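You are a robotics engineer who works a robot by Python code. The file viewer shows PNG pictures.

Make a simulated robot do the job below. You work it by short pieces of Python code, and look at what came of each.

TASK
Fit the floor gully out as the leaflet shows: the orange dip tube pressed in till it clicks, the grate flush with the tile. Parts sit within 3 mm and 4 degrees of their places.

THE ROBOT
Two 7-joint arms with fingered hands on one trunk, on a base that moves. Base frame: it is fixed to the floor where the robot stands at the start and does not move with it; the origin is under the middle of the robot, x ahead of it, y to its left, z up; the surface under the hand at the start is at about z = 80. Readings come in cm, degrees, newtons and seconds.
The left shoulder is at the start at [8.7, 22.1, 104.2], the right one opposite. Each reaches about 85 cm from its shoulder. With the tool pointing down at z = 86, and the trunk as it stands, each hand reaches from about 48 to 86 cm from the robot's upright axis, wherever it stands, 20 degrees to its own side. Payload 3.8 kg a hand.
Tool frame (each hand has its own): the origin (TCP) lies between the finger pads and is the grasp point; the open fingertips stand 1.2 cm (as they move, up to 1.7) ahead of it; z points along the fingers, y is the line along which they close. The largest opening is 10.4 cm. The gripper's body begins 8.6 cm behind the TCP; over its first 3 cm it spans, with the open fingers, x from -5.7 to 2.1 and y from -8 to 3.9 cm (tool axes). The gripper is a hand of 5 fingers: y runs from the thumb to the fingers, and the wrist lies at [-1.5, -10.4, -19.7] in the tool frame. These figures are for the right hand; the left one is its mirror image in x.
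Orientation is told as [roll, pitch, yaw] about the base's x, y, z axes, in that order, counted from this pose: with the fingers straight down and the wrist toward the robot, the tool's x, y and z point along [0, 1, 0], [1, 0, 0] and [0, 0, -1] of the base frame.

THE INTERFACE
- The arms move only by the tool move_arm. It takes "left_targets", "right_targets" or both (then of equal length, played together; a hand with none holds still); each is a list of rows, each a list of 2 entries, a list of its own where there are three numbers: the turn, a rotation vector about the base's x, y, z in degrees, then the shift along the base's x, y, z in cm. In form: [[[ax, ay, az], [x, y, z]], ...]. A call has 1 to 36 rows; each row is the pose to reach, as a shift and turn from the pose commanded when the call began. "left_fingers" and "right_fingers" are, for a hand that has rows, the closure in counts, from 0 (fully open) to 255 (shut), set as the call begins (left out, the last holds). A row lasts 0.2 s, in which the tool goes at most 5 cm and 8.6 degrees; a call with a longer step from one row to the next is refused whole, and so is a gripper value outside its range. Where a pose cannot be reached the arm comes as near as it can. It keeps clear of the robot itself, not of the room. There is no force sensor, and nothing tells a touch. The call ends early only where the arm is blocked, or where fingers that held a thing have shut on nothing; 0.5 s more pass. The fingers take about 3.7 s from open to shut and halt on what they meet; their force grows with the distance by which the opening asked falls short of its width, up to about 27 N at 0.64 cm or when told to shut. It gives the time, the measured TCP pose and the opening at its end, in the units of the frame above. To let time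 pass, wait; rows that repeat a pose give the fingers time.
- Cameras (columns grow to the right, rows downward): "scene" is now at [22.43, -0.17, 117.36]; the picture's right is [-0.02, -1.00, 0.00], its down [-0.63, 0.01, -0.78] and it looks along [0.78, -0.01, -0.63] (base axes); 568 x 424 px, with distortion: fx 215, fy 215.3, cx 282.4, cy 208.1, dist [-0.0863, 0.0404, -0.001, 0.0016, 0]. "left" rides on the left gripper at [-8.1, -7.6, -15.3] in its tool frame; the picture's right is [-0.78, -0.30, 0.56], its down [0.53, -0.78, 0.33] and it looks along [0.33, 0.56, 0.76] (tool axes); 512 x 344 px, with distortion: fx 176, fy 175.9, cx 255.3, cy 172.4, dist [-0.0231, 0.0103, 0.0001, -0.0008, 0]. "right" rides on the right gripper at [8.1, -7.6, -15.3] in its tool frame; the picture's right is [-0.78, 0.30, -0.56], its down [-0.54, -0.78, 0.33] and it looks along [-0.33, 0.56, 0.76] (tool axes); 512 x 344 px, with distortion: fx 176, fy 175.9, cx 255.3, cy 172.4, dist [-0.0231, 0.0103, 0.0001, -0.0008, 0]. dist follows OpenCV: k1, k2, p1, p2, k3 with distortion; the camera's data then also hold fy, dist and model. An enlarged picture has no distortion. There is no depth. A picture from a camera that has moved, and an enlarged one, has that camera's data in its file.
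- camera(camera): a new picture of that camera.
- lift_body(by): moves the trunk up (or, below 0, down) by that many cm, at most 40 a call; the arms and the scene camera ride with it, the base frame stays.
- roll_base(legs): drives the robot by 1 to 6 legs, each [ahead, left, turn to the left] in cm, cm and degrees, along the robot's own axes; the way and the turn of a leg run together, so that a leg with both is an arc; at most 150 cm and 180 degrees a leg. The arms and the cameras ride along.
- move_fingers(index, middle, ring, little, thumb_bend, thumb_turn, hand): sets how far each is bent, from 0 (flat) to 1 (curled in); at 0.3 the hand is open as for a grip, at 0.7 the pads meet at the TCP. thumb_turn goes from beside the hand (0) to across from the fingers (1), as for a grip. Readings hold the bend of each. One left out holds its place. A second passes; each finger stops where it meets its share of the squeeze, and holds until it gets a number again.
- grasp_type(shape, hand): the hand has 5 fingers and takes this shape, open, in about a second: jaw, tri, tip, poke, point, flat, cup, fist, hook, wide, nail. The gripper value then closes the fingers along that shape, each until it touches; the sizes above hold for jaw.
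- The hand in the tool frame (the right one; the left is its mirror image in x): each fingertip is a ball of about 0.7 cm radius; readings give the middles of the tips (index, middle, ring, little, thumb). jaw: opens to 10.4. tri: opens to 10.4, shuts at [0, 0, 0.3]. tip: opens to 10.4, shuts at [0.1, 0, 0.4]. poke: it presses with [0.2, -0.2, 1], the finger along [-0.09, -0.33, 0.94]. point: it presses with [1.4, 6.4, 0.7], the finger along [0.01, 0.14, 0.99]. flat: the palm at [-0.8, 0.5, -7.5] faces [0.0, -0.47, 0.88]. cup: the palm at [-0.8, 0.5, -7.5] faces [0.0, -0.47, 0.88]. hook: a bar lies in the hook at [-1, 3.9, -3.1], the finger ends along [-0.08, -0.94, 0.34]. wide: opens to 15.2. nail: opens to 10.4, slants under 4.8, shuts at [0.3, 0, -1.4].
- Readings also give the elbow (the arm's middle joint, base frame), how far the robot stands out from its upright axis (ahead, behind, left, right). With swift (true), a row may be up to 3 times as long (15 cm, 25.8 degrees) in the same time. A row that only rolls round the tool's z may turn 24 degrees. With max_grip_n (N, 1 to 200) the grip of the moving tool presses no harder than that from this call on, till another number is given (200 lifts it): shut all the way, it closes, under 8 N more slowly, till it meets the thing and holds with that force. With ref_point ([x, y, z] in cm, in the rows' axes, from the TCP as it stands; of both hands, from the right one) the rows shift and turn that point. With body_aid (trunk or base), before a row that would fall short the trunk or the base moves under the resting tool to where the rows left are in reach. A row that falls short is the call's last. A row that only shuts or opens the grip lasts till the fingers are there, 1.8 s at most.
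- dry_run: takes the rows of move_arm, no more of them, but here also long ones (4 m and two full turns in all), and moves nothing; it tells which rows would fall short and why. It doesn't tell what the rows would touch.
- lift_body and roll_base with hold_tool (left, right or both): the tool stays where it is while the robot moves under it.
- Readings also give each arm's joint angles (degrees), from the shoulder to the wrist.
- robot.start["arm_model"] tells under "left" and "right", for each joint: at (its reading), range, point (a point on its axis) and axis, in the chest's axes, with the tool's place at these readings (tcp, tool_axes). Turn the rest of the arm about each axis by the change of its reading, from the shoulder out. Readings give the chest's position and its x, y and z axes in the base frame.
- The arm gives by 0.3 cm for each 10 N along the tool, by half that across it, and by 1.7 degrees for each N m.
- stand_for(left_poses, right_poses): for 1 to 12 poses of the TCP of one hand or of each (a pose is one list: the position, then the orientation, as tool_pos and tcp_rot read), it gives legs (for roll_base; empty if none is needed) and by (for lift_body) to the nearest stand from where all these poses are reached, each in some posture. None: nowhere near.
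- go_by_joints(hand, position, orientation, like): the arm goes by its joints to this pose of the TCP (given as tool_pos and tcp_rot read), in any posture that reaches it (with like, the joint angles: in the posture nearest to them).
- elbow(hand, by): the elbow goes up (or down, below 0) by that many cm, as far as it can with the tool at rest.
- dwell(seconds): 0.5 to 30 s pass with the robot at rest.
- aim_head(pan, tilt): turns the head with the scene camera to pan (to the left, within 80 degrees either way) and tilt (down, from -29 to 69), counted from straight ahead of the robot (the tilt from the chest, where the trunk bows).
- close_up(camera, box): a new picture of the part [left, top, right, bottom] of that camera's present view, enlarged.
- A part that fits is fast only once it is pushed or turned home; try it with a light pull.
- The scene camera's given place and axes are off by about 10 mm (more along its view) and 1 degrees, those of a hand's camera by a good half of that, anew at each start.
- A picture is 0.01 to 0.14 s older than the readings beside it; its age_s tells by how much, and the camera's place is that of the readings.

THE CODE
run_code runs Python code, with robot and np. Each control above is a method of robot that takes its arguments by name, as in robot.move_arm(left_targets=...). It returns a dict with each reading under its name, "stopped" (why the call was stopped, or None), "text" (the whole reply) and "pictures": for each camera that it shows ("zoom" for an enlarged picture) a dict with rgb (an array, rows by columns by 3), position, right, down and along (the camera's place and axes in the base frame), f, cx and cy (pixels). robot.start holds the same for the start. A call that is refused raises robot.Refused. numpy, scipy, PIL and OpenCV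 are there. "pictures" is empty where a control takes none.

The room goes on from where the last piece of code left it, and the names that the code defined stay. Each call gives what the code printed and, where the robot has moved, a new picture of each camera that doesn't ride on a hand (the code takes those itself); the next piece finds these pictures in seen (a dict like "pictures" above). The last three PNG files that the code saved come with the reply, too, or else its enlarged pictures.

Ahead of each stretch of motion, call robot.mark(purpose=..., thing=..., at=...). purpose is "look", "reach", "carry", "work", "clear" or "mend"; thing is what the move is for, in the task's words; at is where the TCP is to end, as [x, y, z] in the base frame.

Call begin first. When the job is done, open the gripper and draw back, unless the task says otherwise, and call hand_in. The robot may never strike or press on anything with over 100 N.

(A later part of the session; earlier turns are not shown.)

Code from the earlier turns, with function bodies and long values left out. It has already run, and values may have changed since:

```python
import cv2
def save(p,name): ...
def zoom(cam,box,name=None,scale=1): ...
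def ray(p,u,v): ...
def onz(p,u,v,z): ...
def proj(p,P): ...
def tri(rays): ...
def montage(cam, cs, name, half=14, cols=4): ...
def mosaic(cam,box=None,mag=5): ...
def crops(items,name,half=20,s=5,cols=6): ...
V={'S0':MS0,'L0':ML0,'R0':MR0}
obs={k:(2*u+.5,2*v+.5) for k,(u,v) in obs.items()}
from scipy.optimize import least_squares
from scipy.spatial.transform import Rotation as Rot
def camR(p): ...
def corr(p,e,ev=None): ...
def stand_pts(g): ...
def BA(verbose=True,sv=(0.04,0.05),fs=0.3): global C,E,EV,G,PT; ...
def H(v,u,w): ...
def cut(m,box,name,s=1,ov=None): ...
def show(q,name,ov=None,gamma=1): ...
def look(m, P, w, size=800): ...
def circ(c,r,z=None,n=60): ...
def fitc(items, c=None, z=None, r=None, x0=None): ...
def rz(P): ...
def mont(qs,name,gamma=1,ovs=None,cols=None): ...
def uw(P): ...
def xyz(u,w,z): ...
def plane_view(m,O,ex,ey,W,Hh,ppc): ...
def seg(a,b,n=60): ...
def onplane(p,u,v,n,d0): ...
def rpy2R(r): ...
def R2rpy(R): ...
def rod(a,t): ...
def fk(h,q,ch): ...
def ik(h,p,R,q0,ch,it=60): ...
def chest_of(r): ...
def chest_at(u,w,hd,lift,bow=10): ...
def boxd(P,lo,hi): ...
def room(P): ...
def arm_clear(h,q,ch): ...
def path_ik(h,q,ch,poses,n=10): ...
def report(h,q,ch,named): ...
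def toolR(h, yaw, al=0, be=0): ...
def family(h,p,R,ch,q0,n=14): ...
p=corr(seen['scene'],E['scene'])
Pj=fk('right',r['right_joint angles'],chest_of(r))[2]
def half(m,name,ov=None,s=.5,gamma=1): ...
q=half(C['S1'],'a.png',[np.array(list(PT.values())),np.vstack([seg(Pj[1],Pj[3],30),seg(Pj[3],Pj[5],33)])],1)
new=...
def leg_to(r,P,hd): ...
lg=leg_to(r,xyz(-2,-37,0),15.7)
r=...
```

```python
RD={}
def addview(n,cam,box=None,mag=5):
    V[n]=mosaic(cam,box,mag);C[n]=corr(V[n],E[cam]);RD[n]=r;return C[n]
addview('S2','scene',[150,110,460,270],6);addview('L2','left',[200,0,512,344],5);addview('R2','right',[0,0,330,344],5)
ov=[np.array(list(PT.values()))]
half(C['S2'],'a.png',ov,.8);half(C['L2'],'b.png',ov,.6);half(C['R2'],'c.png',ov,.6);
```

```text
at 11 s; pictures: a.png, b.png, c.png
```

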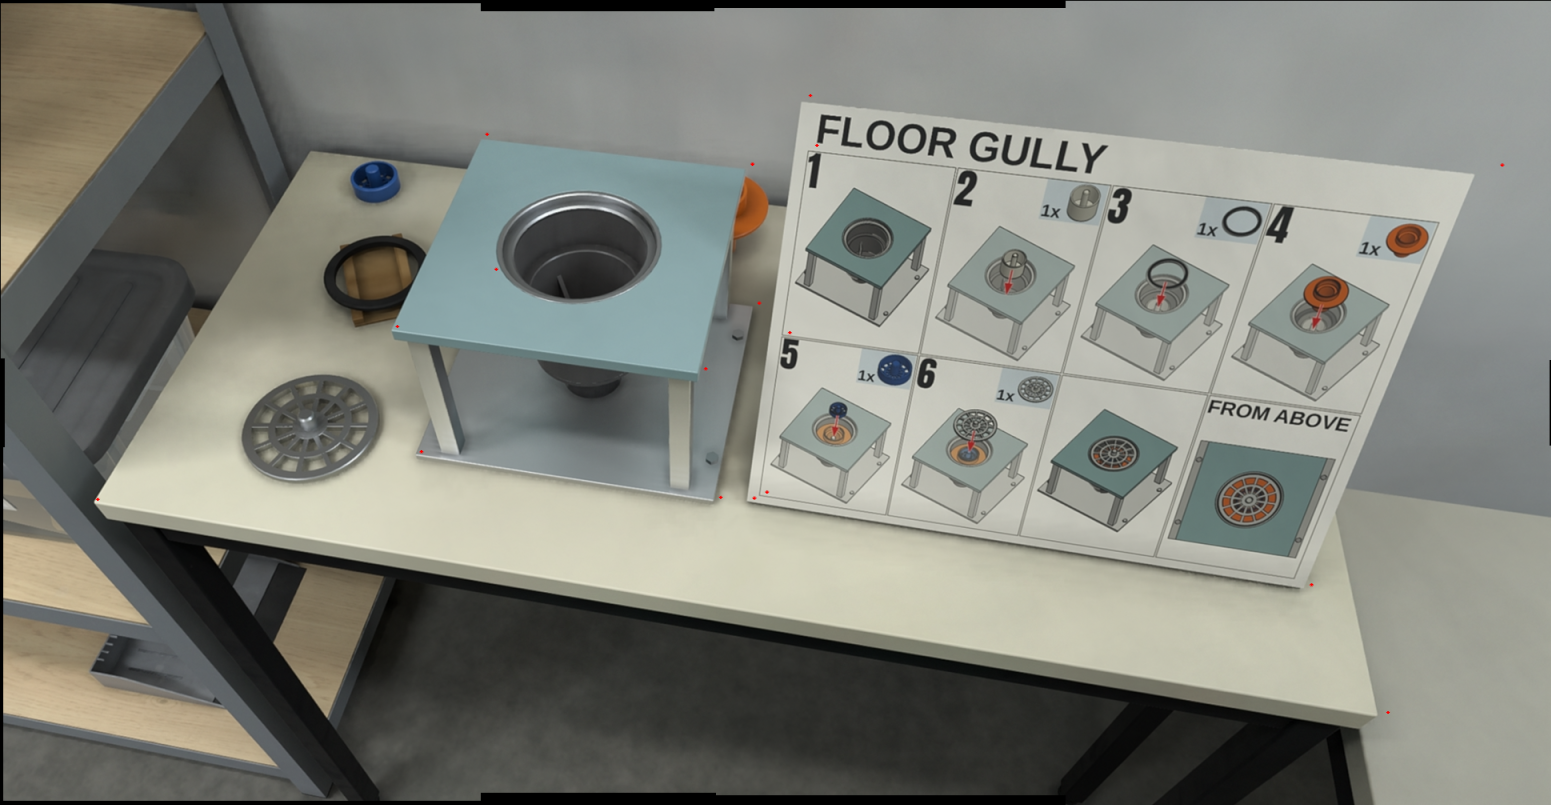

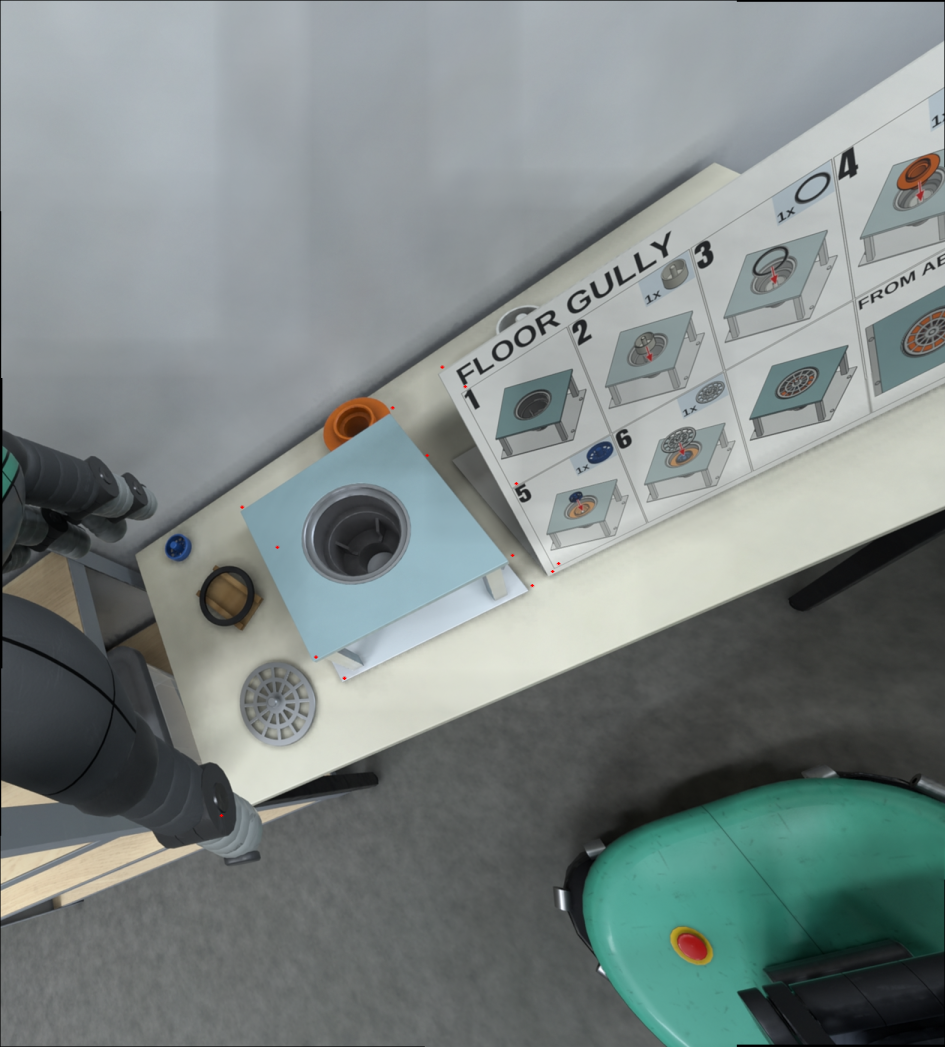

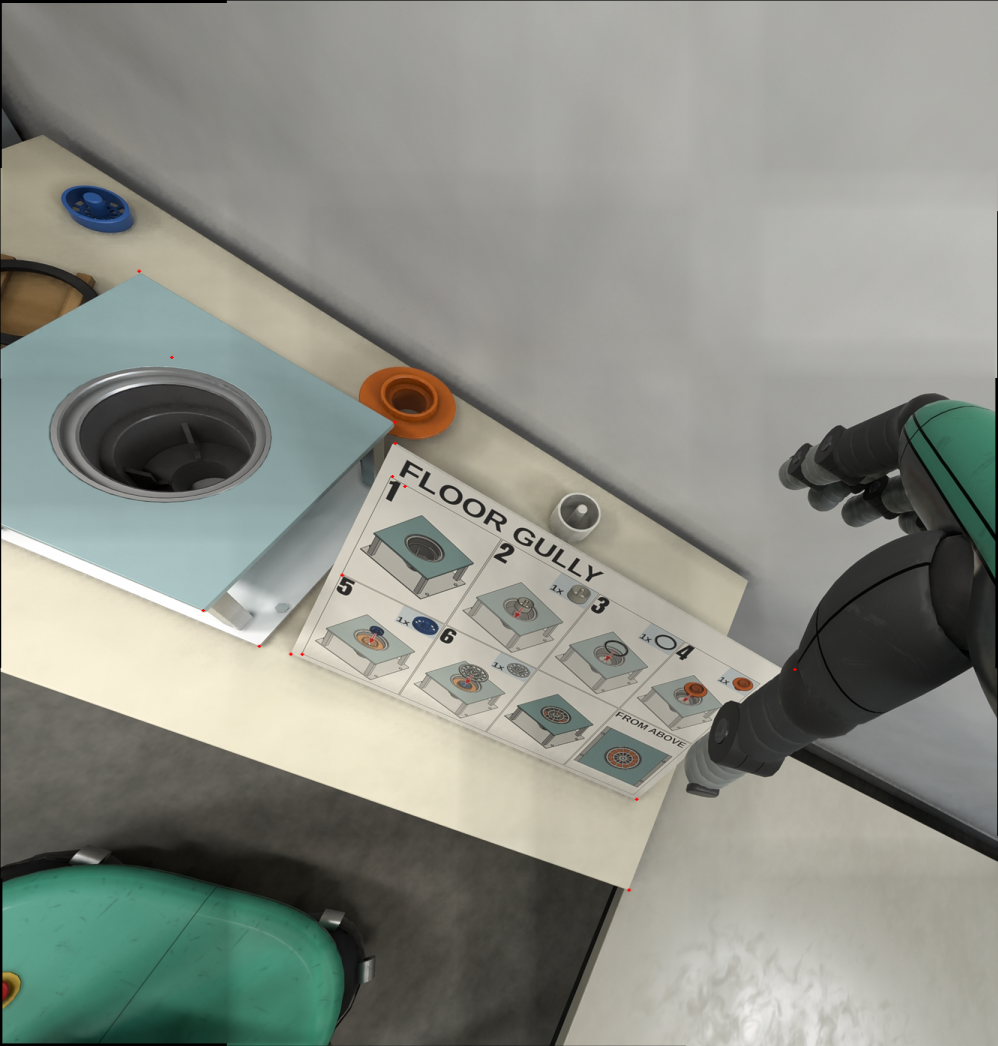

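```python
REF=dict(O=PT['leafTL'].copy())
def leaf_frame():
    ex=PT['leafBR']-PT['leafBL'];Wl=np.linalg.norm(ex);ey=PT['leafBL']-PT['leafTL'];Hl=np.linalg.norm(ey)
    return PT['leafTL'],ex/42,ey/30
def leaf_img(m):
    O,a,b=leaf_frame();return cv2.GaussianBlur(cv2.cvtColor(plane_view(m,O,a,b,42,30,24),cv2.COLOR_RGB2GRAY).astype(np.float32),(0,0),1.5)
LP=[(3,1.7),(7,1.7),(10.5,1.7),(5.9,8.5),(16,9.5),(26,9.3),(36,9.3),(29.5,4.4),(39.3,4.4),(22,4.4),(1.8,4.4),(1.9,17),(10.5,17),(20.3,17),(32,17),(39.5,17),(6,22.5),(16,22.5),(26,21.6),(36,23.6),(7.4,27.2),(17.4,27.2),(27.4,26.2),(7.4,13.2),(17.4,14),(27.4,14),(37.4,14)]
def leaf_match(v,thr=.9,rng=28):
    ref=leaf_img(C['S0']);im=leaf_img(C[v]);O,a,b=leaf_frame();n=0;imp=cv2.copyMakeBorder(im,rng,rng,rng,rng,cv2.BORDER_REPLICATE)
    for i,(s,t) in enumerate(LP):
        x,y=int(s*24),int(t*24);h=34;T=ref[y-h:y+h+1,x-h:x+h+1];S=imp[y-h:y+h+1+2*rng,x-h:x+h+1+2*rng]
        if S.std()<3 or S[rng:-rng,rng:-rng].min()<1: continue
        R=cv2.matchTemplate(S,T,cv2.TM_CCOEFF_NORMED);_,mx,_,(j,k)=cv2.minMaxLoc(R)
        obs.pop(('lp%d'%i,v),None)
        if mx<thr or min(j,k)<1 or max(j,k)>2*rng-1: continue
        dx=j-rng+.5*(R[k,j-1]-R[k,j+1])/(R[k,j-1]-2*mx+R[k,j+1]);dy=k-rng+.5*(R[k-1,j]-R[k+1,j])/(R[k-1,j]-2*mx+R[k+1,j])
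        if ('lp%d'%i,'S0') not in obs: obs[('lp%d'%i,'S0')]=tuple(proj(C['S0'],O+a*x/24+b*y/24)[0])
        nn=np.cross(a,b);P0=onplane(C['S0'],*obs[('lp%d'%i,'S0')],nn,nn@O)
        obs[('lp%d'%i,v)]=tuple(proj(C[v],P0+a*dx/24+b*dy/24)[0]);n+=1
    return n
print([leaf_match(v) for v in ['S1','R0','L0','S2','L2','R2']])
def sc(d,v,s): return {(k,v):((a+.5)/s-.5,(b+.5)/s-.5) for k,(a,b) in d.items()}
new={**sc(dict(tFL=(482,139),tFR=(745,170),tNR=(699,372),tNL=(392,330),bNL=(416,454),bNR=(714,499),bFR=(752,307),tabFL=(310,151)),'S2',.8),
**sc(dict(tFL=(241,511),tFR=(390,413),tNR=(508,560),tNL=(314,659),bNL=(341,680),bNR=(528,590),tabFL=(135,554),leafTL=(439,372)),'L2',.6),
**sc(dict(tFL=(140,273),tFR=(395,424),tNR=(204,610),bNR=(260,646),tabFL=(44,135),leafTL=(396,445),leafBL=(291,654)),'R2',.6)}
crops([(k[0]+k[1],V[k[1]],*uv) for k,uv in new.items()],'a.png',cols=8)
```

```text
[23, 7, 1, 25, 21, 25]
at 11 s; pictures: a.png
```

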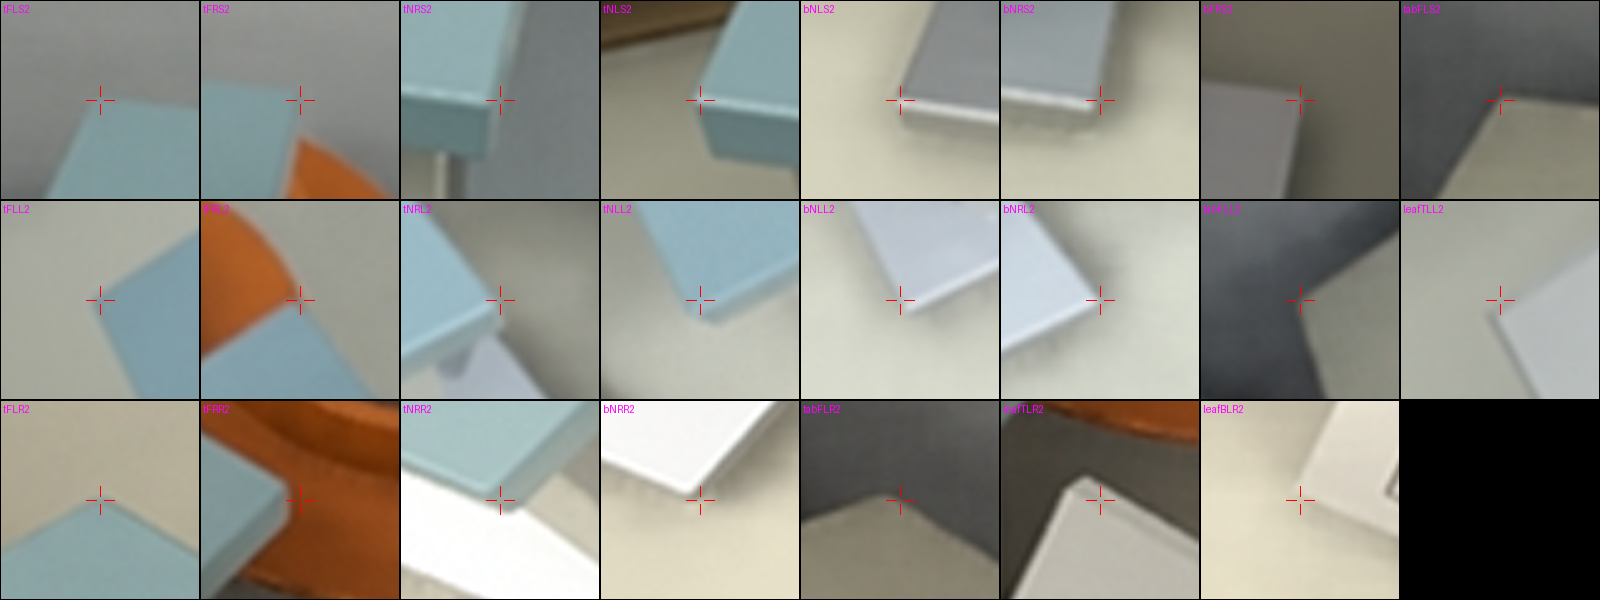

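```python
def addobs(new,offs):
    for (k,uv),o in zip(new.items(),offs):
        if o is not None: obs[k]=(uv[0]+o[0]/5,uv[1]+o[1]/5)
addobs(new,[(-1,-4),(4,-8),(-4,3),(-8,-2),(-1,5),(-6,7),(2,-5),(0,-6),(-9,3),(-4,-1),(-3,0),(-12,18),(8,11),(1,3),(-4,2),(-2,17),(-1,-5),(-10,-13),(-10,-7),(-12,-7),(-10,-9),(-34,-12),(-10,-9)])
STAND={'S0':0,'L0':0,'R0':0,'S1':0,'S2':1,'L2':1,'R2':1};CUR=1
def BA(verbose=True,sv=(0.04,0.05),fs=0.2,ss=(.3,.3,.08,.08,.08,.3)):
    global E,EV,G,PT,C,ES
    views=sorted({k[1] for k in obs}); g0=G.copy();sp=stand_pts(g0)
    free=[n for n in sorted({k[0] for k in obs}) if n not in sp and sum(k[0]==n for k in obs)>1]
    X0=[PT[n] if n in PT else tri([ray(C[k[1]],*uv) for k,uv in obs.items() if k[0]==n])[0] for n in free]
    cams=['scene','left','right'];stands=sorted({STAND[v] for v in views}-{CUR});names=list(sp)+free
    idx={v:[names.index(k[0]) for k in obs if k[1]==v and k[0] in names] for v in views}
    UV={v:np.array([obs[(names[i],v)] for i in idx[v]]) for v in views}
    SG={v:np.array([3 if names[i].startswith('tab') or names[i].startswith('leaf') else 0.8 for i in idx[v]])[:,None] for v in views}
    def un(x):
        E={c:x[7*i:7*i+7] for i,c in enumerate(cams)};o=21;g=x[o:o+8];o+=8
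        EV={v:x[o+6*i:o+6*i+6] for i,v in enumerate(views)};o+=6*len(views)
        ES={v:x[o+6*i:o+6*i+6] for i,v in enumerate(stands)};o+=6*len(stands)
        return E,EV,ES,g,np.vstack([list(stand_pts(g).values()),x[o:].reshape(-1,3)])
    cache={}
    def cam(v,E,EV,ES):
        es=ES.get(STAND[v],np.zeros(6));ev=EV.get(v,np.zeros(6));key=(v,E[V[v]['cam']].tobytes(),ev.tobytes(),es.tobytes())
        if key not in cache:
            q=corr(V[v],E[V[v]['cam']],ev);Rs=Rot.from_rotvec(es[3:],degrees=True).as_matrix();c0=np.array([20,-20,100.])
            q['position']=Rs@(q['position']-c0)+c0+es[:3]
            for k in ['right','down','along']:q[k]=Rs@q[k]
            cache[key]=q
        return cache[key]
    def res(x):
        E,EV,ES,g,P=un(x);r=[((proj(cam(v,E,EV,ES),P[idx[v]])-UV[v])/SG[v]).ravel() for v in views]
        for c in cams:
            s=1 if c=='scene' else .55;r.append(E[c]/np.array([.6*s,.6*s,1*s,.6*s,.6*s,.6*s,fs]))
        r+=[EV[v]/np.repeat(sv,3) for v in views]+[ES[s]/np.array(ss) for s in stands]
        return np.concatenate(r)
    x0=np.r_[np.ravel([E[c] for c in cams]),g0,np.zeros(6*len(views)+6*len(stands)),np.ravel(X0)]
    s=least_squares(res,x0,x_scale='jac');s=least_squares(res,s.x,loss='soft_l1',f_scale=2.5,x_scale='jac')
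    E,EV,ES,G,P=un(s.x);PT=dict(zip(names,P));C={v:cam(v,E,EV,ES) for v in V}
    sd=np.sqrt(np.diag(np.linalg.inv(s.jac.T@s.jac)))
    if verbose:
        print('cost',s.cost,'n',sum(map(len,idx.values())))
        for i,c in enumerate(cams):print(c,E[c],'+-',sd[7*i:7*i+7])
        print('G',G,'+-',sd[21:29]);print('ES',ES);print('EV',{v:e for v,e in EV.items() if np.abs(e).max()>.07})
        print('big',{(names[i],v):d.round(1) for v in views for i,d in zip(idx[v],proj(C[v],P[idx[v]])-UV[v]) if np.abs(d).max()>2})
def addview(n,cam,box=None,mag=5):
    V[n]=mosaic(cam,box,mag);C[n]=corr(V[n],E[cam]);RD[n]=r;STAND[n]=CUR;return C[n]
BA()
print({n:uw(p) for n,p in PT.items() if n[:3] in('tab','lea')})
Pc=tri([ray(C['R2'],581/.6,510/.6),ray(C['L2'],523/.6,319/.6)])[0];Pt=tri([ray(C['R2'],410/.6,395/.6),ray(C['L2'],358/.6,424/.6)])[0];print(Pc,Pt)
qc=[look(C[v],Pc-[0,0,2],10,500) for v in ['R2','L2','L0','S0']];mont(qc,'a.png')
qt=[look(C[v],Pt-[0,0,1],13,500) for v in ['R2','L2','S2','R0']];mont(qt,'b.png',.8)
```

```text
cost 29.02250305922592 n 197
scene [ 0.26  0.64 -1.81  0.03 -1.02 -0.22 -0.02] +- [0.08 0.2  0.16 0.06 0.11 0.1  0.12]
left [-0.06 -0.1   0.42  0.46 -0.   -0.09  0.07] +- [0.15 0.15 0.2  0.1  0.08 0.11 0.14]
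right [ 0.05  0.57 -0.74 -0.54 -0.02  0.06 -0.06] +- [0.17 0.14 0.2  0.11 0.09 0.11 0.16]
G [64.62 -0.51 95.49 15.49 11.   12.49 10.97 80.45] +- [0.18 0.19 0.32 0.13 0.03 0.04 0.04 0.36]
ES {0: array([-0.03,  0.05, -0.02, -0.01,  0.02, -0.04])}
EV {'R0': array([ 0.01, -0.04,  0.01, -0.07, -0.02, -0.03])}
big {}
{'leafBL': array([ 51.47, -33.08,  80.45]), 'leafBR': array([ 51.13, -74.96,  80.44]), 'leafTL': array([ 66.51, -33.19, 106.5 ]), 'leafTR': array([ 66.35, -75.57, 106.43]), 'tabFL': array([88.26, 18.89, 79.83]), 'tabNL': array([42.18, 19.  , 80.04]), 'tabNR': array([ 41.8 , -78.83,  79.93])}
[ 90.36 -26.    86.04] [84.62 -3.04 86.62]
at 11 s; pictures: a.png, b.png
```

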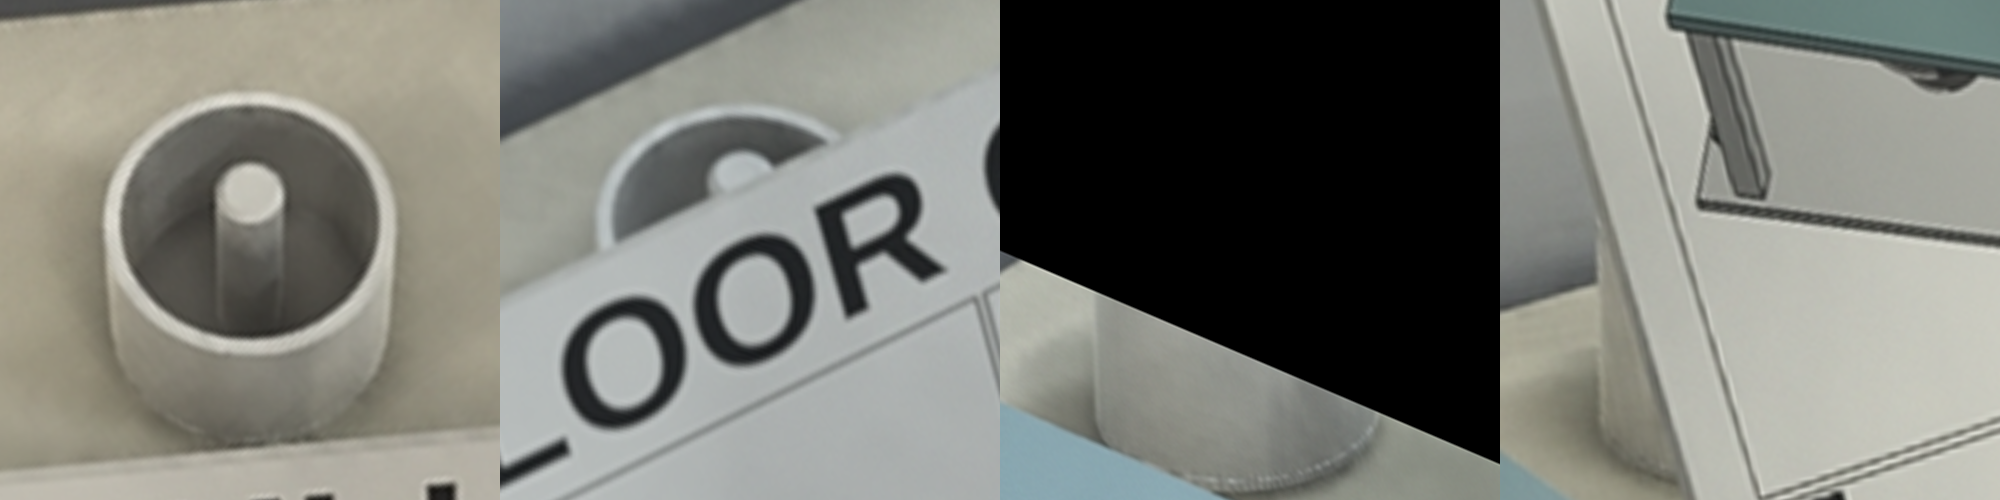

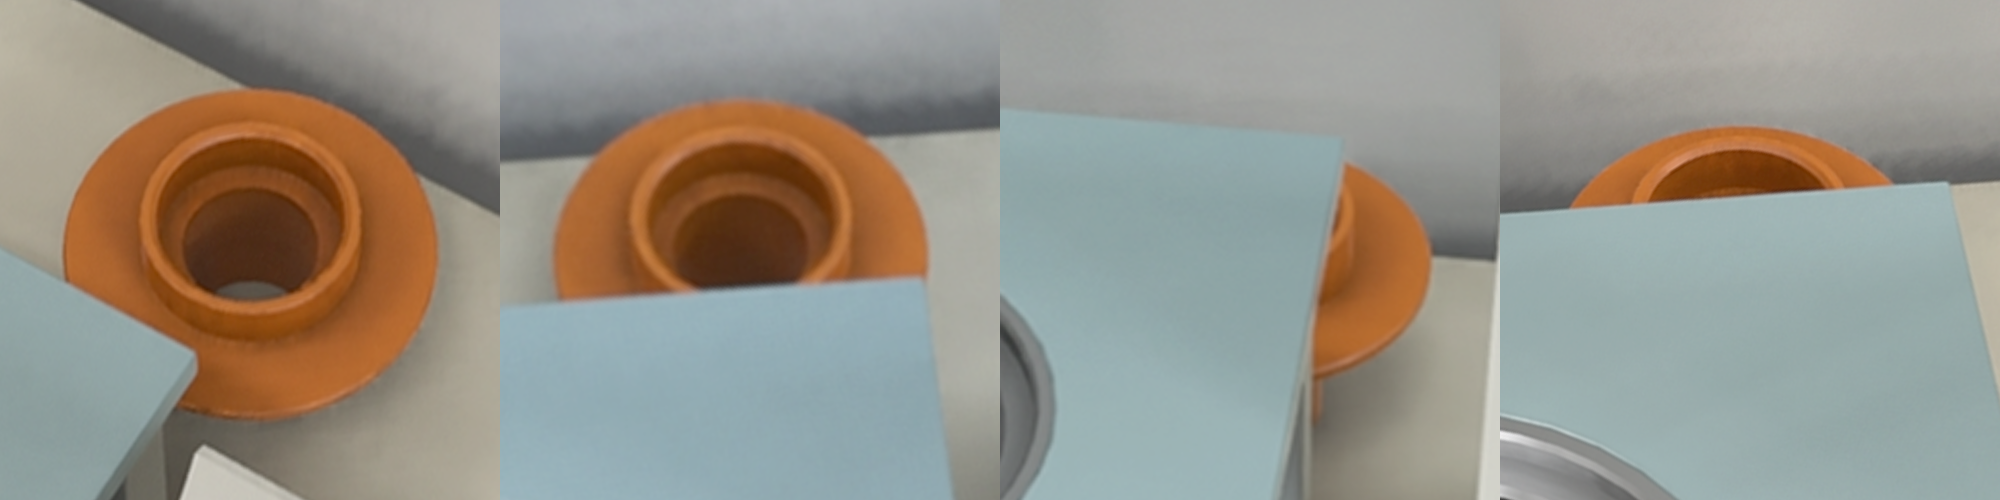

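```python
cr=fitc([(qc[0],[(103,222),(397,222),(250,91),(250,354)]),(qc[1],[(95,225),(243,102)])],x0=85);print('cup rim',cr)
print('cup in',fitc([(qc[0],[(121,222),(379,222),(250,105),(250,339)])],c=cr[:2]))
print('stem',fitc([(qc[0],[(215,193),(285,193),(250,162),(250,224)]),(qc[1],[(207,182),(243,150)])],c=cr[:2],x0=86))
print('cup bottom',fitc([(qc[0],[(250,443)]),(qc[2],[(240,494)])],c=cr[:2],r=cr[3]-.1,x0=80))
tf=fitc([(qt[0],[(63,252),(438,252),(250,88),(250,416)]),(qt[1],[(54,255),(429,255),(242,98)]),(qt[2],[(431,262)]),(qt[3],[(240,126)])],x0=85);print('flange',tf)
print('collar',fitc([(qt[0],[(140,218),(361,218),(250,122),(250,314)]),(qt[1],[(130,218),(351,218),(242,126)]),(qt[3],[(240,137)])],x0=87))
print('collar in',fitc([(qt[0],[(157,218),(344,218),(250,138),(250,299)])],c=tf[:2],x0=87))
print('tube in',fitc([(qt[0],[(183,245),(319,245),(250,188)])],c=tf[:2],x0=86),fitc([(qt[0],[(250,281)])],c=tf[:2],r=1.75,x0=80))
print('wall foot',[uw(onz(C['S1'],*a,0)) for a in [(700,925),(560,1045),(880,765),(690,905)]])
print('base',[uw(onz(C['L2'],a/.6,b/.6,15)).round(1) for a,b in [(555,898),(590,842),(820,768),(930,778),(600,970)]],[uw(onz(C['R2'],a/.6,b/.6,15)).round(1) for a,b in [(90,850),(335,910),(374,968)]])
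print('estop',uw(tri([ray(C['L2'],692/.6,945/.6),ray(C['R2'],-8/.6,990/.6)])[0]))
print(uw(cr[:3]),uw(tf[:3]),uw(G[:3]))
print(uw(C['S2']['position']))
print([uw(onz(C['L2'],830/.6,985/.6,z)).round(0) for z in [30,50,80]])
```

```text
cup rim [ 90.68 -25.94  84.75   2.92   0.03]
cup in [ 90.68 -25.94 154.88  33.47   0.  ]
stem [ 90.68 -25.94  86.     0.69   0.03]
cup bottom [ 90.68 -25.94  79.92   2.82   0.01]
flange [84.92 -2.74 85.05  4.92  0.06]
collar [84.94 -2.72 86.6   2.86  0.04]
collar in [84.92 -2.74 86.59  2.41  0.01]
tube in [84.92 -2.74 85.06  1.78  0.01] [84.92 -2.74 80.03  1.75  0.  ]
wall foot [array([ 90.08, -89.07,   0.  ]), array([ 91.86, -62.49,   0.  ]), array([  87.65, -140.92,    0.  ]), array([ 94.1 , -91.97,   0.  ])]
base [array([14.3, -8.3, 15. ]), array([ 20.5, -19.1,  15. ]), array([ 20.4, -55.6,  15. ]), array([ 15.2, -65.5,  15. ]), array([ 3.4, -8.6, 15. ])] [array([ 20. , -18.5,  15. ]), array([ 20.6, -54.6,  15. ]), array([ 14.4, -65.8,  15. ])]
estop [  6.44 -23.22  26.61]
[ 80.27 -49.53  84.75] [ 81.   -25.64  85.05] [ 62.07 -18.    95.49]
[  4.68 -36.1  148.57]
[array([ -0., -35.,  30.]), array([  6., -33.,  50.]), array([ 14., -30.,  80.])]
at 11 s; pictures: none, as the robot has not moved
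```

```python
ex=PT['leafTR']-PT['leafTL'];Wl=np.linalg.norm(ex);ex/=Wl;ey=PT['leafBL']-PT['leafTL'];Hl=np.linalg.norm(ey);ey/=Hl
def chest_at(u,w,hd,dz=0):
    Rz=Rot.from_euler('z',hd,degrees=True).as_matrix();return (xyz(u,w,0)+Rz@np.array([-3.3,-.3,136.4+dz]),Rz)
def room(P):
    U=uw(P);n=np.cross(ex,ey);Lq=(P-PT['leafTL'])@np.c_[ex,ey,n];g=uw([G[0],G[1],0])
    return dict(shelf=boxd(U,[43.3,23.1,0],[90,120,200]),wall=90-U[:,0],table=boxd(U,[42,-79,72],[88.3,19,80]),
      stand=boxd(U,[g[0]-11,g[1]-11,80],[g[0]+11,g[1]+11,G[2]]),leaf=boxd(Lq,[0,0,-.4],[Wl,Hl,.4]))
def arm_spheres(h,q,ch):
    p,R,P,Ax=fk(h,q,ch);s=1 if h=='right' else -1
    T=lambda v:p+R@(np.array(v)*[s,1,1])
    sp=np.vstack([seg(P[1],P[3],6),seg(P[3],P[5],12),seg(P[5],T([-1.5,-4,-12]),5),[T([8.1,-7.6,-15.3])],[T([-1.7,0,-9])]])
    rad=np.r_[[6.5]*6,7,6,4,3.5,3.5,3.5,4,4.5,4.5,4.5,4.5,4.5,[4.5,4.5,4.2,4.2,4],3,4.2]
    return sp,rad
def arm_clear(h,q,ch):
    sp,rad=arm_spheres(h,q,ch);return {k:round(float((v-rad).min()),1) for k,v in room(sp).items()}
cup=np.array([90.68,-25.94,85.6]);tube=np.array([84.93,-2.73,86.2])
for b in [(30,-37,15.7),(36,-37,15.7)]:
  ch=chest_at(*b);print(b)
  for yaw in [-30,-10,15,60,85,105]:
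    for al,be in [(0,0),(10,0),(0,25),(10,25),(0,-10)]:
        R=toolR('right',yaw,al,be)
        o=path_ik('right',r['right_joint angles'],ch,[(cup+[0,0,30],R),(cup,R)]);q,e=o[-1]
        F=family('right',cup,R,ch,q,8)
        if F:
            c=[min(arm_clear('right',q,ch)['leaf'],9) for q in F];i=int(np.argmax(c))
            print(' ',yaw,al,be,'e %.1f %.1f'%(o[0][1],e),'leaf',c[0],c[i],'wall',arm_clear('right',F[i],ch)['wall'],F[0].round(0),F[i].round(0))
```

```text
(30, -37, 15.7)
  -30 0 0 e 0.0 0.0 leaf -1.7 -0.3 wall 6.2 [  59.   19.  -99.   70. -150.   77.  -62.] [  84.    3. -145.   70. -115.   57.  -43.]
  -30 10 0 e 0.0 0.0 leaf 0.6 2.3 wall 4.3 [  59.   22.  -94.   69. -141.   72.  -71.] [  81.   12. -134.   69. -113.   55.  -56.]
  -30 0 25 e 0.0 0.0 leaf 0.7 1.5 wall 2.2 [  61.   -6. -110.   30. -130.   83.  -87.] [  69.  -12. -142.   30.  -97.   75.  -84.]
  -30 10 25 e 0.0 0.1 leaf 2.3 2.3 wall -0.0 [  60.  -13. -104.   11. -123.   78. -100.] [  60.  -13. -104.   11. -123.   78. -100.]
  -30 0 -10 e 0.0 0.0 leaf -3.4 -2.5 wall 7.9 [  56.   26.  -98.   78. -158.   72.  -54.] [  85.    9. -144.   78. -130.   55.  -28.]
  -10 0 0 e 0.0 0.0 leaf -2.6 -1.7 wall 6.3 [  58.   27.  -98.   78. -157.   66.  -76.] [  86.    9. -146.   78. -132.   49.  -48.]
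  -10 10 0 e 0.0 0.0 leaf -0.0 1.6 wall 4.9 [  58.   26.  -94.   73. -144.   63.  -88.] [  86.   12. -143.   74. -116.   42.  -66.]
  -10 0 25 e 0.0 0.0 leaf -1.1 0.3 wall 4.6 [  61.    7. -105.   55. -146.   81.  -92.] [  78.   -5. -144.   55. -110.   66.  -80.]
  -10 10 25 e 0.0 0.0 leaf 1.4 2.9 wall 3.2 [  61.    4. -101.   46. -136.   79. -101.] [  76.   -5. -141.   46.  -98.   65.  -93.]
  -10 0 -10 e 0.0 0.0 leaf -4.1 -3.1 wall 6.9 [  54.   32.  -95.   83. -163.   58.  -70.] [  85.   17. -143.   83. -147.   46.  -37.]
  15 0 0 e 0.0 0.0 leaf -3.1 -2.0 wall 5.6 [  54.   34.  -93.   82. -160.   49. -100.] [  85.   19. -141.   82. -151.   37.  -63.]
  15 10 0 e 0.0 0.0 leaf -0.2 1.5 wall 4.0 [  56.   31.  -92.   76. -142.   51. -114.] [  86.   17. -141.   76. -124.   31.  -86.]
  15 0 25 e 0.0 0.0 leaf -3.3 -2.4 wall 5.5 [  61.   18. -106.   72. -158.   71. -103.] [  79.    7. -137.   72. -137.   61.  -85.]
  15 10 25 e 0.0 0.0 leaf -0.3 1.0 wall 3.9 [  62.   15. -104.   64. -146.   71. -112.] [  82.    2. -143.   64. -115.   55.  -96.]
  15 0 -10 e 0.0 0.0 leaf -3.5 -2.4 wall 5.6 [  49.   38.  -88.   83. -158.   39. -101.] [  84.   24. -141.   83. -163.   29.  -51.]
  60 0 0 e 0.1 0.0 leaf 0.3 1.1 wall 4.3 [  74.   33. -122.   74. -100.   10. -172.] [  83.   25. -141.   74. -130.    1. -128.]
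  60 10 25 e 0.0 0.0 leaf -2.7 -1.7 wall 6.0 [  57.   31.  -98.   81. -157.   47. -148.] [  86.   14. -145.   81. -149.   34. -108.]
  85 0 0 e 10.0 0.0 leaf 2.5 2.5 wall 4.0 [  83.   19. -147.   60. -164.  -24. -107.] [  83.   19. -147.   60. -164.  -24. -107.]
  85 0 25 e 0.8 0.0 leaf -2.7 -2.7 wall 7.7 [  69.   37. -118.   81. -162.   11. -150.] [  69.   37. -118.   81. -162.   11. -150.]
  85 10 25 e 0.9 0.0 leaf -1.4 -1.3 wall 7.0 [  81.   26. -134.   81. -155.   19. -139.] [  84.   23. -139.   81. -160.   18. -130.]
  105 0 25 e 4.8 0.0 leaf -0.1 -0.1 wall 7.8 [  82.   27. -141.   73. -139.  -13. -170.] [  82.   27. -141.   73. -139.  -13. -170.]
  105 10 25 e 4.3 0.0 leaf 0.2 0.2 wall 7.7 [  85.   24. -142.   77. -137.    1. -169.] [  85.   24. -142.   77. -137.    1. -169.]
(36, -37, 15.7)
  -30 0 0 e 0.0 0.0 leaf -1.0 0.3 wall 6.2 [  58.   25. -102.   85. -153.   83.  -54.] [  87.    6. -145.   85. -122.   62.  -31.]
  -30 10 0 e 0.0 0.0 leaf 1.2 2.9 wall 4.3 [  57.   29.  -97.   85. -145.   77.  -62.] [  88.   12. -143.   85. -116.   54.  -41.]
  -30 0 25 e 0.0 0.0 leaf 3.2 4.2 wall 2.2 [  68.    4. -119.   59. -123.   88.  -71.] [  78.   -5. -141.   59. -101.   77.  -66.]
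  -30 10 25 e 0.0 0.0 leaf 5.2 6.7 wall -0.1 [  67.    7. -113.   56. -118.   86.  -77.] [  80.   -4. -143.   56.  -88.   72.  -74.]
  -30 0 -10 e 0.0 0.0 leaf -3.0 -2.0 wall 7.9 [  55.   31. -101.   91. -162.   78.  -47.] [  86.   11. -145.   91. -136.   61.  -18.]
  -10 0 0 e 0.0 0.0 leaf -2.2 -1.1 wall 6.3 [  56.   32. -102.   92. -161.   73.  -69.] [  88.   12. -146.   92. -139.   56.  -39.]
  -10 10 0 e 0.0 0.0 leaf 0.6 2.1 wall 4.9 [  56.   33.  -97.   89. -149.   68.  -79.] [  89.   16. -143.   89. -128.   48.  -52.]
  -10 0 25 e 0.0 0.0 leaf 0.3 1.6 wall 4.6 [  63.   13. -111.   73. -145.   87.  -82.] [  84.   -3. -147.   73. -112.   69.  -67.]
  -10 10 25 e 0.0 0.0 leaf 2.9 4.7 wall 3.2 [  63.   13. -106.   68. -136.   85.  -89.] [  83.   -1. -143.   68. -103.   66.  -78.]
  -10 0 -10 e 0.0 0.0 leaf -3.4 -2.7 wall 6.9 [  64.   35. -113.   95. -164.   62.  -54.] [  85.   21. -143.   95. -154.   54.  -30.]
  15 0 0 e 0.0 0.0 leaf -2.3 -1.6 wall 5.6 [  64.   38. -112.   95. -164.   53.  -82.] [  85.   24. -142.   95. -159.   46.  -56.]
  15 10 0 e 0.0 0.0 leaf 0.4 2.0 wall 4.0 [  54.   38.  -94.   91. -149.   55. -104.] [  88.   22. -141.   91. -139.   38.  -72.]
  15 0 25 e 0.0 0.0 leaf -2.7 -1.8 wall 5.5 [  61.   23. -110.   86. -161.   78.  -96.] [  85.    5. -145.   86. -137.   64.  -72.]
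  15 10 25 e 0.0 0.0 leaf 0.5 1.7 wall 3.9 [  62.   21. -107.   80. -149.   78. -103.] [  85.    5. -143.   80. -123.   60.  -84.]
  60 0 0 e 0.0 0.0 leaf -0.8 1.4 wall 4.3 [  47.   46.  -86.   89. -129.   27. -169.] [  80.   36. -133.   89. -160.   11. -108.]
  60 10 0 e 0.0 0.0 leaf 1.6 2.9 wall 3.2 [  51.   41.  -87.   85. -123.   39. -172.] [  69.   38. -113.   85. -117.   28. -160.]
  60 10 25 e 0.0 0.0 leaf -2.3 -1.2 wall 6.0 [  56.   36. -102.   94. -164.   53. -139.] [  88.   17. -146.   94. -158.   43.  -99.]
  85 0 0 e 6.6 0.0 leaf 2.5 2.5 wall 3.9 [  86.   28. -145.   79. -164.  -13. -113.] [  86.   28. -145.   79. -164.  -13. -113.]
  85 0 25 e 0.0 0.0 leaf -3.1 -3.1 wall 7.6 [  55.   47. -102.   94. -164.   20. -162.] [  55.   47. -102.   94. -164.   20. -162.]
  85 10 25 e 0.0 0.0 leaf -1.2 -1.2 wall 7.0 [  76.   36. -127.   95. -164.   29. -141.] [  76.   36. -127.   95. -164.   29. -141.]
  105 0 25 e 4.2 0.0 leaf 0.1 0.1 wall 7.8 [  76.   40. -129.   88. -151.   -2. -172.] [  76.   40. -129.   88. -151.   -2. -172.]
  105 10 25 e 3.3 0.0 leaf 0.5 0.5 wall 7.7 [  80.   36. -133.   92. -156.   12. -161.] [  80.   36. -133.   92. -156.   12. -161.]
at 11 s; pictures: none, as the robot has not moved
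```

```python
for b in [(36,-38,15.7),(35,-39,10)]:
  ch=chest_at(*b);print(b)
  for yaw in [-50,-60,-75,-90]:
    for al,be in [(0,0),(0,15)]:
        R=toolR('left',yaw,al,be)
        o=path_ik('left',r['left_joint angles'],ch,[(cup+[0,0,30],R),(cup,R)]);q,e=o[-1]
        print(' ',yaw,al,be,'e %.1f %.1f'%(o[0][1],e),q.round(0),arm_clear('left',q,ch))
  print('start',arm_clear('left',r['left_joint angles'],ch),uw(fk('left',r['left_joint angles'],ch)[0]),uw(fk('right',r['right_joint angles'],ch)[0]))
  T=lambda *a:toolR('left',*a)
  report('left',r['left_joint angles'],ch,[('oc',cup+[0,0,20],T(-65)),('cup',cup,T(-65)),('og',[64.6,-.5,104],T(-50)),('g',[64.6,-.5,91],T(-50)),('overring',[66.5,23.5,100],T(0)),('ring',[66.5,23.5,81],T(0)),('og',[64.6,-.5,100],T(-30)),('g',[64.6,-.5,91],T(-30)),('tube',tube,T(-70)),('g',[64.6,-.5,93],T(-40)),('blue',[77.7,32,82],T(15)),('g',[64.6,-.5,94],T(-20)),('grate',[49.5,18.3,82],T(15)),('overg',[65,0,100],T(-15))])
  report('right',r['right_joint angles'],ch,[('ot',tube+[0,0,20],toolR('right',15)),('t',tube,toolR('right',15))])
```

```text
(36, -38, 15.7)
  -50 0 0 e 0.0 0.0 [ 42.   7. -73.  62.  55. -40. -18.] {'shelf': 31.5, 'wall': 4.0, 'table': 10.4, 'stand': 8.6, 'leaf': 0.3}
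  -50 0 15 e 0.0 0.0 [ 44.   9. -83.  71.  29. -38.   5.] {'shelf': 30.5, 'wall': 6.2, 'table': 10.5, 'stand': 8.9, 'leaf': -2.2}
  -60 0 0 e 0.0 0.0 [ 42.   5. -69.  57.  65. -44. -38.] {'shelf': 32.7, 'wall': 3.9, 'table': 10.4, 'stand': 8.7, 'leaf': 1.1}
  -60 0 15 e 0.0 0.0 [ 43.  10. -80.  69.  42. -36. -17.] {'shelf': 30.2, 'wall': 6.2, 'table': 10.5, 'stand': 8.6, 'leaf': -1.4}
  -75 0 0 e 0.0 0.0 [ 45.  -1. -65.  46.  75. -52. -64.] {'shelf': 33.3, 'wall': 3.6, 'table': 10.4, 'stand': 9.4, 'leaf': 2.6}
  -75 0 15 e 0.0 0.0 [ 42.   8. -74.  64.  62. -39. -51.] {'shelf': 30.8, 'wall': 6.2, 'table': 10.5, 'stand': 8.2, 'leaf': 0.2}
  -90 0 0 e 0.0 0.0 [ 50. -11. -62.  25.  82. -61. -88.] {'shelf': 33.3, 'wall': 1.0, 'table': 10.4, 'stand': 9.4, 'leaf': 4.2}
  -90 0 15 e 0.0 0.0 [ 42.   5. -68.  56.  75. -47. -79.] {'shelf': 32.7, 'wall': 5.9, 'table': 10.5, 'stand': 7.4, 'leaf': 1.4}
start {'shelf': 11.2, 'wall': 6.4, 'table': 48.2, 'stand': 33.9, 'leaf': 37.7} [ 79.43 -15.31 139.76] [ 92.86 -55.35 139.41]
  l oc err 0.0 [ 55.  13. -63.  84.  68. -66. -23.] elbow [ 61. -12. 121.] {'wall': 3.9}
  l cup err 0.0 [ 43.   3. -68.  54.  69. -46. -47.] elbow [ 58. -17. 116.] {'wall': 3.9, 'leaf': 1.6}
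  l og err 0.0 [ 24.  96. -55. 140.  88. -32. -28.] elbow [ 38.  13. 138.] {'shelf': 4.3}
  l g err 0.0 [ 16.  79. -63. 123.  72. -25. -31.] elbow [ 40.  12. 129.] {'shelf': 4.5, 'stand': 0.3}
  l overring err 0.0 [ 19. 105. -60. 115.  87. -11.   0.] elbow [ 36.  13. 142.] {'shelf': 5.5}
  l ring err 0.0 [ 25.  75. -78.  85.  69.  -0.   5.] elbow [ 41.  11. 127.] {'shelf': 4.9, 'table': 5.8, 'stand': 2.9}
  l og err 0.0 [ -7.  95. -35. 141.  40. -26.  27.] elbow [ 39.  13. 137.] {'shelf': 3.9}
  l g err 0.0 [-10.  77. -41. 128.  34. -26.  16.] elbow [ 37.  12. 128.] {'shelf': 5.7, 'stand': 0.3}
  l tube err 0.0 [ 37.  33. -57.  69.  87. -58. -73.] elbow [ 53.  -2. 117.] {'wall': 3.1, 'stand': 3.0}
  l g err 0.0 [  4.  82. -51. 129.  54. -24.  -5.] elbow [ 39.  12. 130.] {'shelf': 4.5, 'stand': 2.3}
  l blue err 0.0 [ 23.  54. -46.  57.  78. -22. -14.] elbow [ 46.   6. 120.] {'shelf': 7.2, 'wall': 2.3, 'table': 6.8, 'stand': 6.3}
  l g err 0.0 [-13.  82. -38. 135.  19. -32.  41.] elbow [ 38.  12. 130.] {'shelf': 5.1, 'stand': 3.3}
  l grate err 0.0 [-30.  90. -51. 108. -61. -32. 146.] elbow [ 37.  13. 133.] {'shelf': 4.8, 'table': 6.8, 'stand': 4.2}
  l overg err 0.1 [-40. 113.  -7. 144.   2. -31.  87.] elbow [ 46.  11. 143.] {'shelf': 5.2}
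  r ot err 0.0 [  76.    4.  -93.   88. -141.   84.  -91.] elbow [ 65. -59. 129.] {'wall': 4.8}
  r t err 0.0 [  58.   -5. -106.   61. -155.   63.  -85.] elbow [ 61. -55. 121.] {'wall': 4.8, 'stand': 0.8, 'leaf': -1.3}
(35, -39, 10)
  -50 0 0 e 0.0 0.0 [ 40.  14. -69.  67.  53. -40. -16.] {'shelf': 30.8, 'wall': 4.0, 'table': 10.4, 'stand': 8.5, 'leaf': 0.5}
  -50 0 15 e 0.0 0.0 [ 42.  16. -79.  75.  27. -39.   6.] {'shelf': 30.0, 'wall': 6.2, 'table': 10.5, 'stand': 8.8, 'leaf': -2.1}
  -60 0 0 e 0.0 0.0 [ 41.  12. -66.  63.  64. -44. -35.] {'shelf': 31.9, 'wall': 3.9, 'table': 10.4, 'stand': 8.5, 'leaf': 1.4}
  -60 0 15 e 0.0 0.0 [ 41.  17. -76.  74.  40. -36. -15.] {'shelf': 29.7, 'wall': 6.2, 'table': 10.5, 'stand': 8.5, 'leaf': -1.3}
  -75 0 0 e 0.0 0.0 [ 42.   7. -62.  53.  74. -52. -60.] {'shelf': 34.2, 'wall': 3.6, 'table': 10.4, 'stand': 9.2, 'leaf': 2.8}
  -75 0 15 e 0.0 0.0 [ 40.  16. -71.  69.  60. -38. -48.] {'shelf': 30.2, 'wall': 6.2, 'table': 10.5, 'stand': 8.1, 'leaf': 0.5}
  -90 0 0 e 0.0 0.0 [ 47.   1. -60.  39.  80. -61. -82.] {'shelf': 34.3, 'wall': 1.0, 'table': 10.4, 'stand': 9.4, 'leaf': 4.0}
  -90 0 15 e 0.0 0.0 [ 40.  12. -65.  62.  74. -47. -76.] {'shelf': 31.9, 'wall': 5.9, 'table': 10.5, 'stand': 7.4, 'leaf': 1.6}
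start {'shelf': 14.5, 'wall': 5.2, 'table': 48.2, 'stand': 33.6, 'leaf': 35.7} [ 80.47 -20.73 139.76] [ 89.86 -61.92 139.41]
  l oc err 0.0 [ 53.  20. -60.  88.  67. -67. -22.] elbow [ 62. -12. 121.] {'wall': 3.9}
  l cup err 0.0 [ 41.  11. -65.  60.  68. -46. -44.] elbow [ 58. -16. 115.] {'wall': 3.9, 'leaf': 1.9}
  l og err 0.0 [ 19. 107. -55. 141.  97. -21. -34.] elbow [ 40.  11. 143.] {'shelf': 5.3}
  l g err 0.0 [ 10.  86. -61. 124.  75. -17. -30.] elbow [ 43.  11. 132.] {'shelf': 4.9, 'stand': 0.3}
  l overring err 0.0 [ 20. 111. -67. 114. 116.  -4. -26.] elbow [ 39.  11. 144.] {'shelf': 6.0}
  l ring err 0.0 [ 13.  79. -70.  85.  71.   4.   7.] elbow [ 43.  10. 129.] {'shelf': 5.7, 'table': 5.8, 'stand': 2.9}
  l og err 0.0 [-25. 117. -27. 142. 164.  17. -84.] elbow [ 48.   8. 146.] {'shelf': 7.8}
  l g err 0.0 [-66. 118.   0. 129. 142.  26. -64.] elbow [ 54.   7. 139.] {'stand': 0.4}
  l tube err 9.8 [-66. 147.  12. 103.  48.  15.  28.] elbow [ 63.  -4. 144.] {'wall': 7.6, 'stand': 5.4}
  l g err 0.0 [-52.  99.  -3. 129.  19. -11.  40.] elbow [ 46.  11. 137.] {'shelf': 5.3, 'stand': 2.3}
  l blue err 11.5 [-66. 109.   4.  81. -58.  -7. 172.] elbow [ 51.   9. 138.] {'shelf': 3.3, 'wall': 6.5}
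  l g err 0.0 [-61. 137.  -9. 136. -37. -42. 138.] elbow [ 60.   1. 144.] {'stand': 3.3}
  l grate err 0.0 [-66.  93. -23. 106. -63. -40. 156.] elbow [ 42.  12. 134.] {'shelf': 4.6, 'table': 6.8, 'stand': 4.2}
  l overg err 0.5 [-44. 142. -17. 144. -35. -39. 146.] elbow [ 57.  -1. 151.] {}
  r ot err 0.0 [  76.   -5.  -93.   79. -140.   80.  -95.] elbow [ 62. -59. 129.] {'wall': 4.8}
  r t err 0.0 [  57.  -16. -107.   48. -152.   57.  -91.] elbow [ 57. -53. 121.] {'wall': 4.8, 'stand': 0.8, 'leaf': -1.5}
at 11 s; pictures: none, as the robot has not moved
```

```python
from scipy.spatial.transform import Slerp
def pose(h,rr=None):
    rr=rr or r;return np.array(rr[h+'_tool_pos'],float),rpy2R(rr[h+'_tcp_rot'])
def plan(h,wps,v=3.5,w=6.5,rnd=5,n=None,ease=True):
    p0,Ra=pose(h);X=[np.r_[p0,0,0,0]];k=v/w
    for p,R in wps:
        X.append(np.r_[p,k*Rot.from_matrix(R@Ra.T).as_rotvec(degrees=True)] if R is not None else np.r_[p,X[-1][3:]])
    D=[X[0]]
    for i in range(1,len(X)-1):
        a=X[i-1]-X[i];b=X[i+1]-X[i];la,lb=np.linalg.norm(a),np.linalg.norm(b);rr=rnd[i-1] if np.ndim(rnd) else rnd
        A_=X[i]+a*min(rr,la*(.8 if i==1 else .5))/la;B_=X[i]+b*min(rr,lb*(.8 if i==len(X)-2 else .5))/lb
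        D+=[(1-t)**2*A_+2*t*(1-t)*X[i]+t*t*B_ for t in np.linspace(0,1,12)]
    D=np.array(D+[X[-1]]);d=np.diff(D,axis=0);s=np.r_[0,np.cumsum(np.maximum(np.linalg.norm(d[:,:3],axis=1),np.linalg.norm(d[:,3:],axis=1))+1e-9)]
    def prof(n):
        i=np.arange(n);return np.minimum(1,np.minimum(i+1,n-i)/3) if ease else np.ones(n)
    m=1
    while prof(m).sum()*v<s[-1]: m+=1
    m=max(m,n or 0);ss=np.cumsum(prof(m));ss=ss/ss[-1]*s[-1]
    Y=np.c_[[np.interp(ss,s,D[:,j]) for j in range(6)]].T
    return [[(y[3:]/k).round(3).tolist(),(y[:3]-p0).round(3).tolist()] for y in Y]
def sim(h,rows,ch=None,verbose=True):
    ch0=chest_of(r);q=np.array(r[h+'_joint angles']);p0,Ra,_,_=fk(h,q,ch0);mn={};em=0
    for a,t in rows:
        q,e=ik(h,p0+t,Rot.from_rotvec(a,degrees=True).as_matrix()@Ra,q,ch0);em=max(em,e)
        for k,v in arm_clear(h,q,ch or ch0).items(): mn[k]=min(mn.get(k,99),v)
    if verbose: print(h,len(rows),'rows; err %.1f'%em,q.round(0),mn)
    return q
def brief(h='left'):
    print('t',r['clock'],'stopped',r['stopped'],'pos',r[h+'_tool_pos'],'rot',r[h+'_tcp_rot'],'open',r[h+'_opening'],'\n q',r[h+'_joint angles'],'elbow',uw(r[h+'_elbow']),arm_clear(h,r[h+'_joint angles'],chest_of(r)),'\n bend',r[h+'_bend'],'tips',r[h+'_fingertips'],'chest',r['chest position'])
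BF=(34.5,-39,15.7);chF=chest_at(*BF)
def handcam(h,p,R):
    s=1 if h=='right' else -1
    return dict(position=p+R@[8.1*s,-7.6,-15.3],right=R@[-.777,.297*s,-.555*s],down=R@[-.535*s,-.777,.332],along=R@[-.332*s,.555,.7625],f=176,cx=255,cy=172)
for P,yaw in [((66,-60,115),55),((64,-56,115),55),((62,-56,115),65),((64,-58,113),45)]:
    R=toolR('right',yaw);p=xyz(*P);(q,e),=path_ik('right',r['right_joint angles'],chF,[(p,R)],20)
    c=handcam('right',p,R);print(P,yaw,'e %.1f'%e,q.round(0),uw(fk('right',q,chF)[2][3]),arm_clear('right',q,chF),uw(c['position']),proj(c,[G[:3],cup,tube,[66.5,23.5,81]]).round(0).tolist())
T=lambda *a:toolR('left',*a)
report('left',r['left_joint angles'],chF,[('pre',xyz(73,-26,112),T(-45)),('mid',xyz(80,-36,103),T(-78)),('oc',cup+[0,0,6],T(-80)),('cup',cup,T(-80)),('og',[64.6,-.5,104],T(-50))])
```

```text
(66, -60, 115) 55 e 0.3 [  67.   95.  -72.  144.  -99.   50. -167.] [ 35.66 -90.75 137.21] {'shelf': 78.4, 'wall': 18.5, 'table': 39.8, 'stand': 38.9, 'leaf': 13.2} [ 54.99 -58.54 130.3 ] [[99.0, 36.0], [220.0, 172.0], [191.0, 99.0], [115.0, 24.0]]
(64, -56, 115) 55 e 2.1 [  52.   86.  -55.  144. -102.   57. -160.] [ 39.77 -90.36 134.97] {'shelf': 75.3, 'wall': 18.6, 'table': 39.6, 'stand': 36.0, 'leaf': 13.0} [ 52.99 -54.54 130.3 ] [[118.0, 54.0], [231.0, 183.0], [203.0, 111.0], [128.0, 37.0]]
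(62, -56, 115) 65 e 2.8 [  49.   89.  -53.  144.  -91.   53. -172.] [ 38.38 -90.58 136.  ] {'shelf': 76.4, 'wall': 20.1, 'table': 39.5, 'stand': 35.9, 'leaf': 12.9} [ 50.9  -56.48 130.3 ] [[164.0, 63.0], [243.0, 190.0], [226.0, 120.0], [172.0, 50.0]]
(64, -58, 113) 45 e 2.8 [  43.   89.  -51.  144. -109.   55. -151.] [ 38.5  -90.56 135.56] {'shelf': 75.8, 'wall': 18.2, 'table': 37.4, 'stand': 36.3, 'leaf': 10.8} [ 53.41 -54.65 128.3 ] [[66.0, 32.0], [222.0, 167.0], [180.0, 93.0], [75.0, 13.0]]
  l pre err 0.0 [ 35.  58. -37. 124.  76. -69. -11.] elbow [ 47.   7. 124.] {}
  l mid err 0.0 [ 47.  28. -52.  85.  81. -76. -53.] elbow [ 56.  -6. 120.] {'wall': 3.3}
  l oc err 0.0 [ 48.   2. -60.  53.  74. -62. -63.] elbow [ 58. -19. 118.] {'wall': 2.7, 'leaf': 3.2}
  l cup err 0.0 [ 47.  -6. -59.  34.  77. -57. -76.] elbow [ 57. -23. 118.] {'wall': 2.7, 'leaf': 2.6}
  l og err 0.0 [ 11.  96. -40. 136.  93. -32. -33.] elbow [ 37.  12. 138.] {'shelf': 5.7}
at 11 s; pictures: none, as the robot has not moved
```

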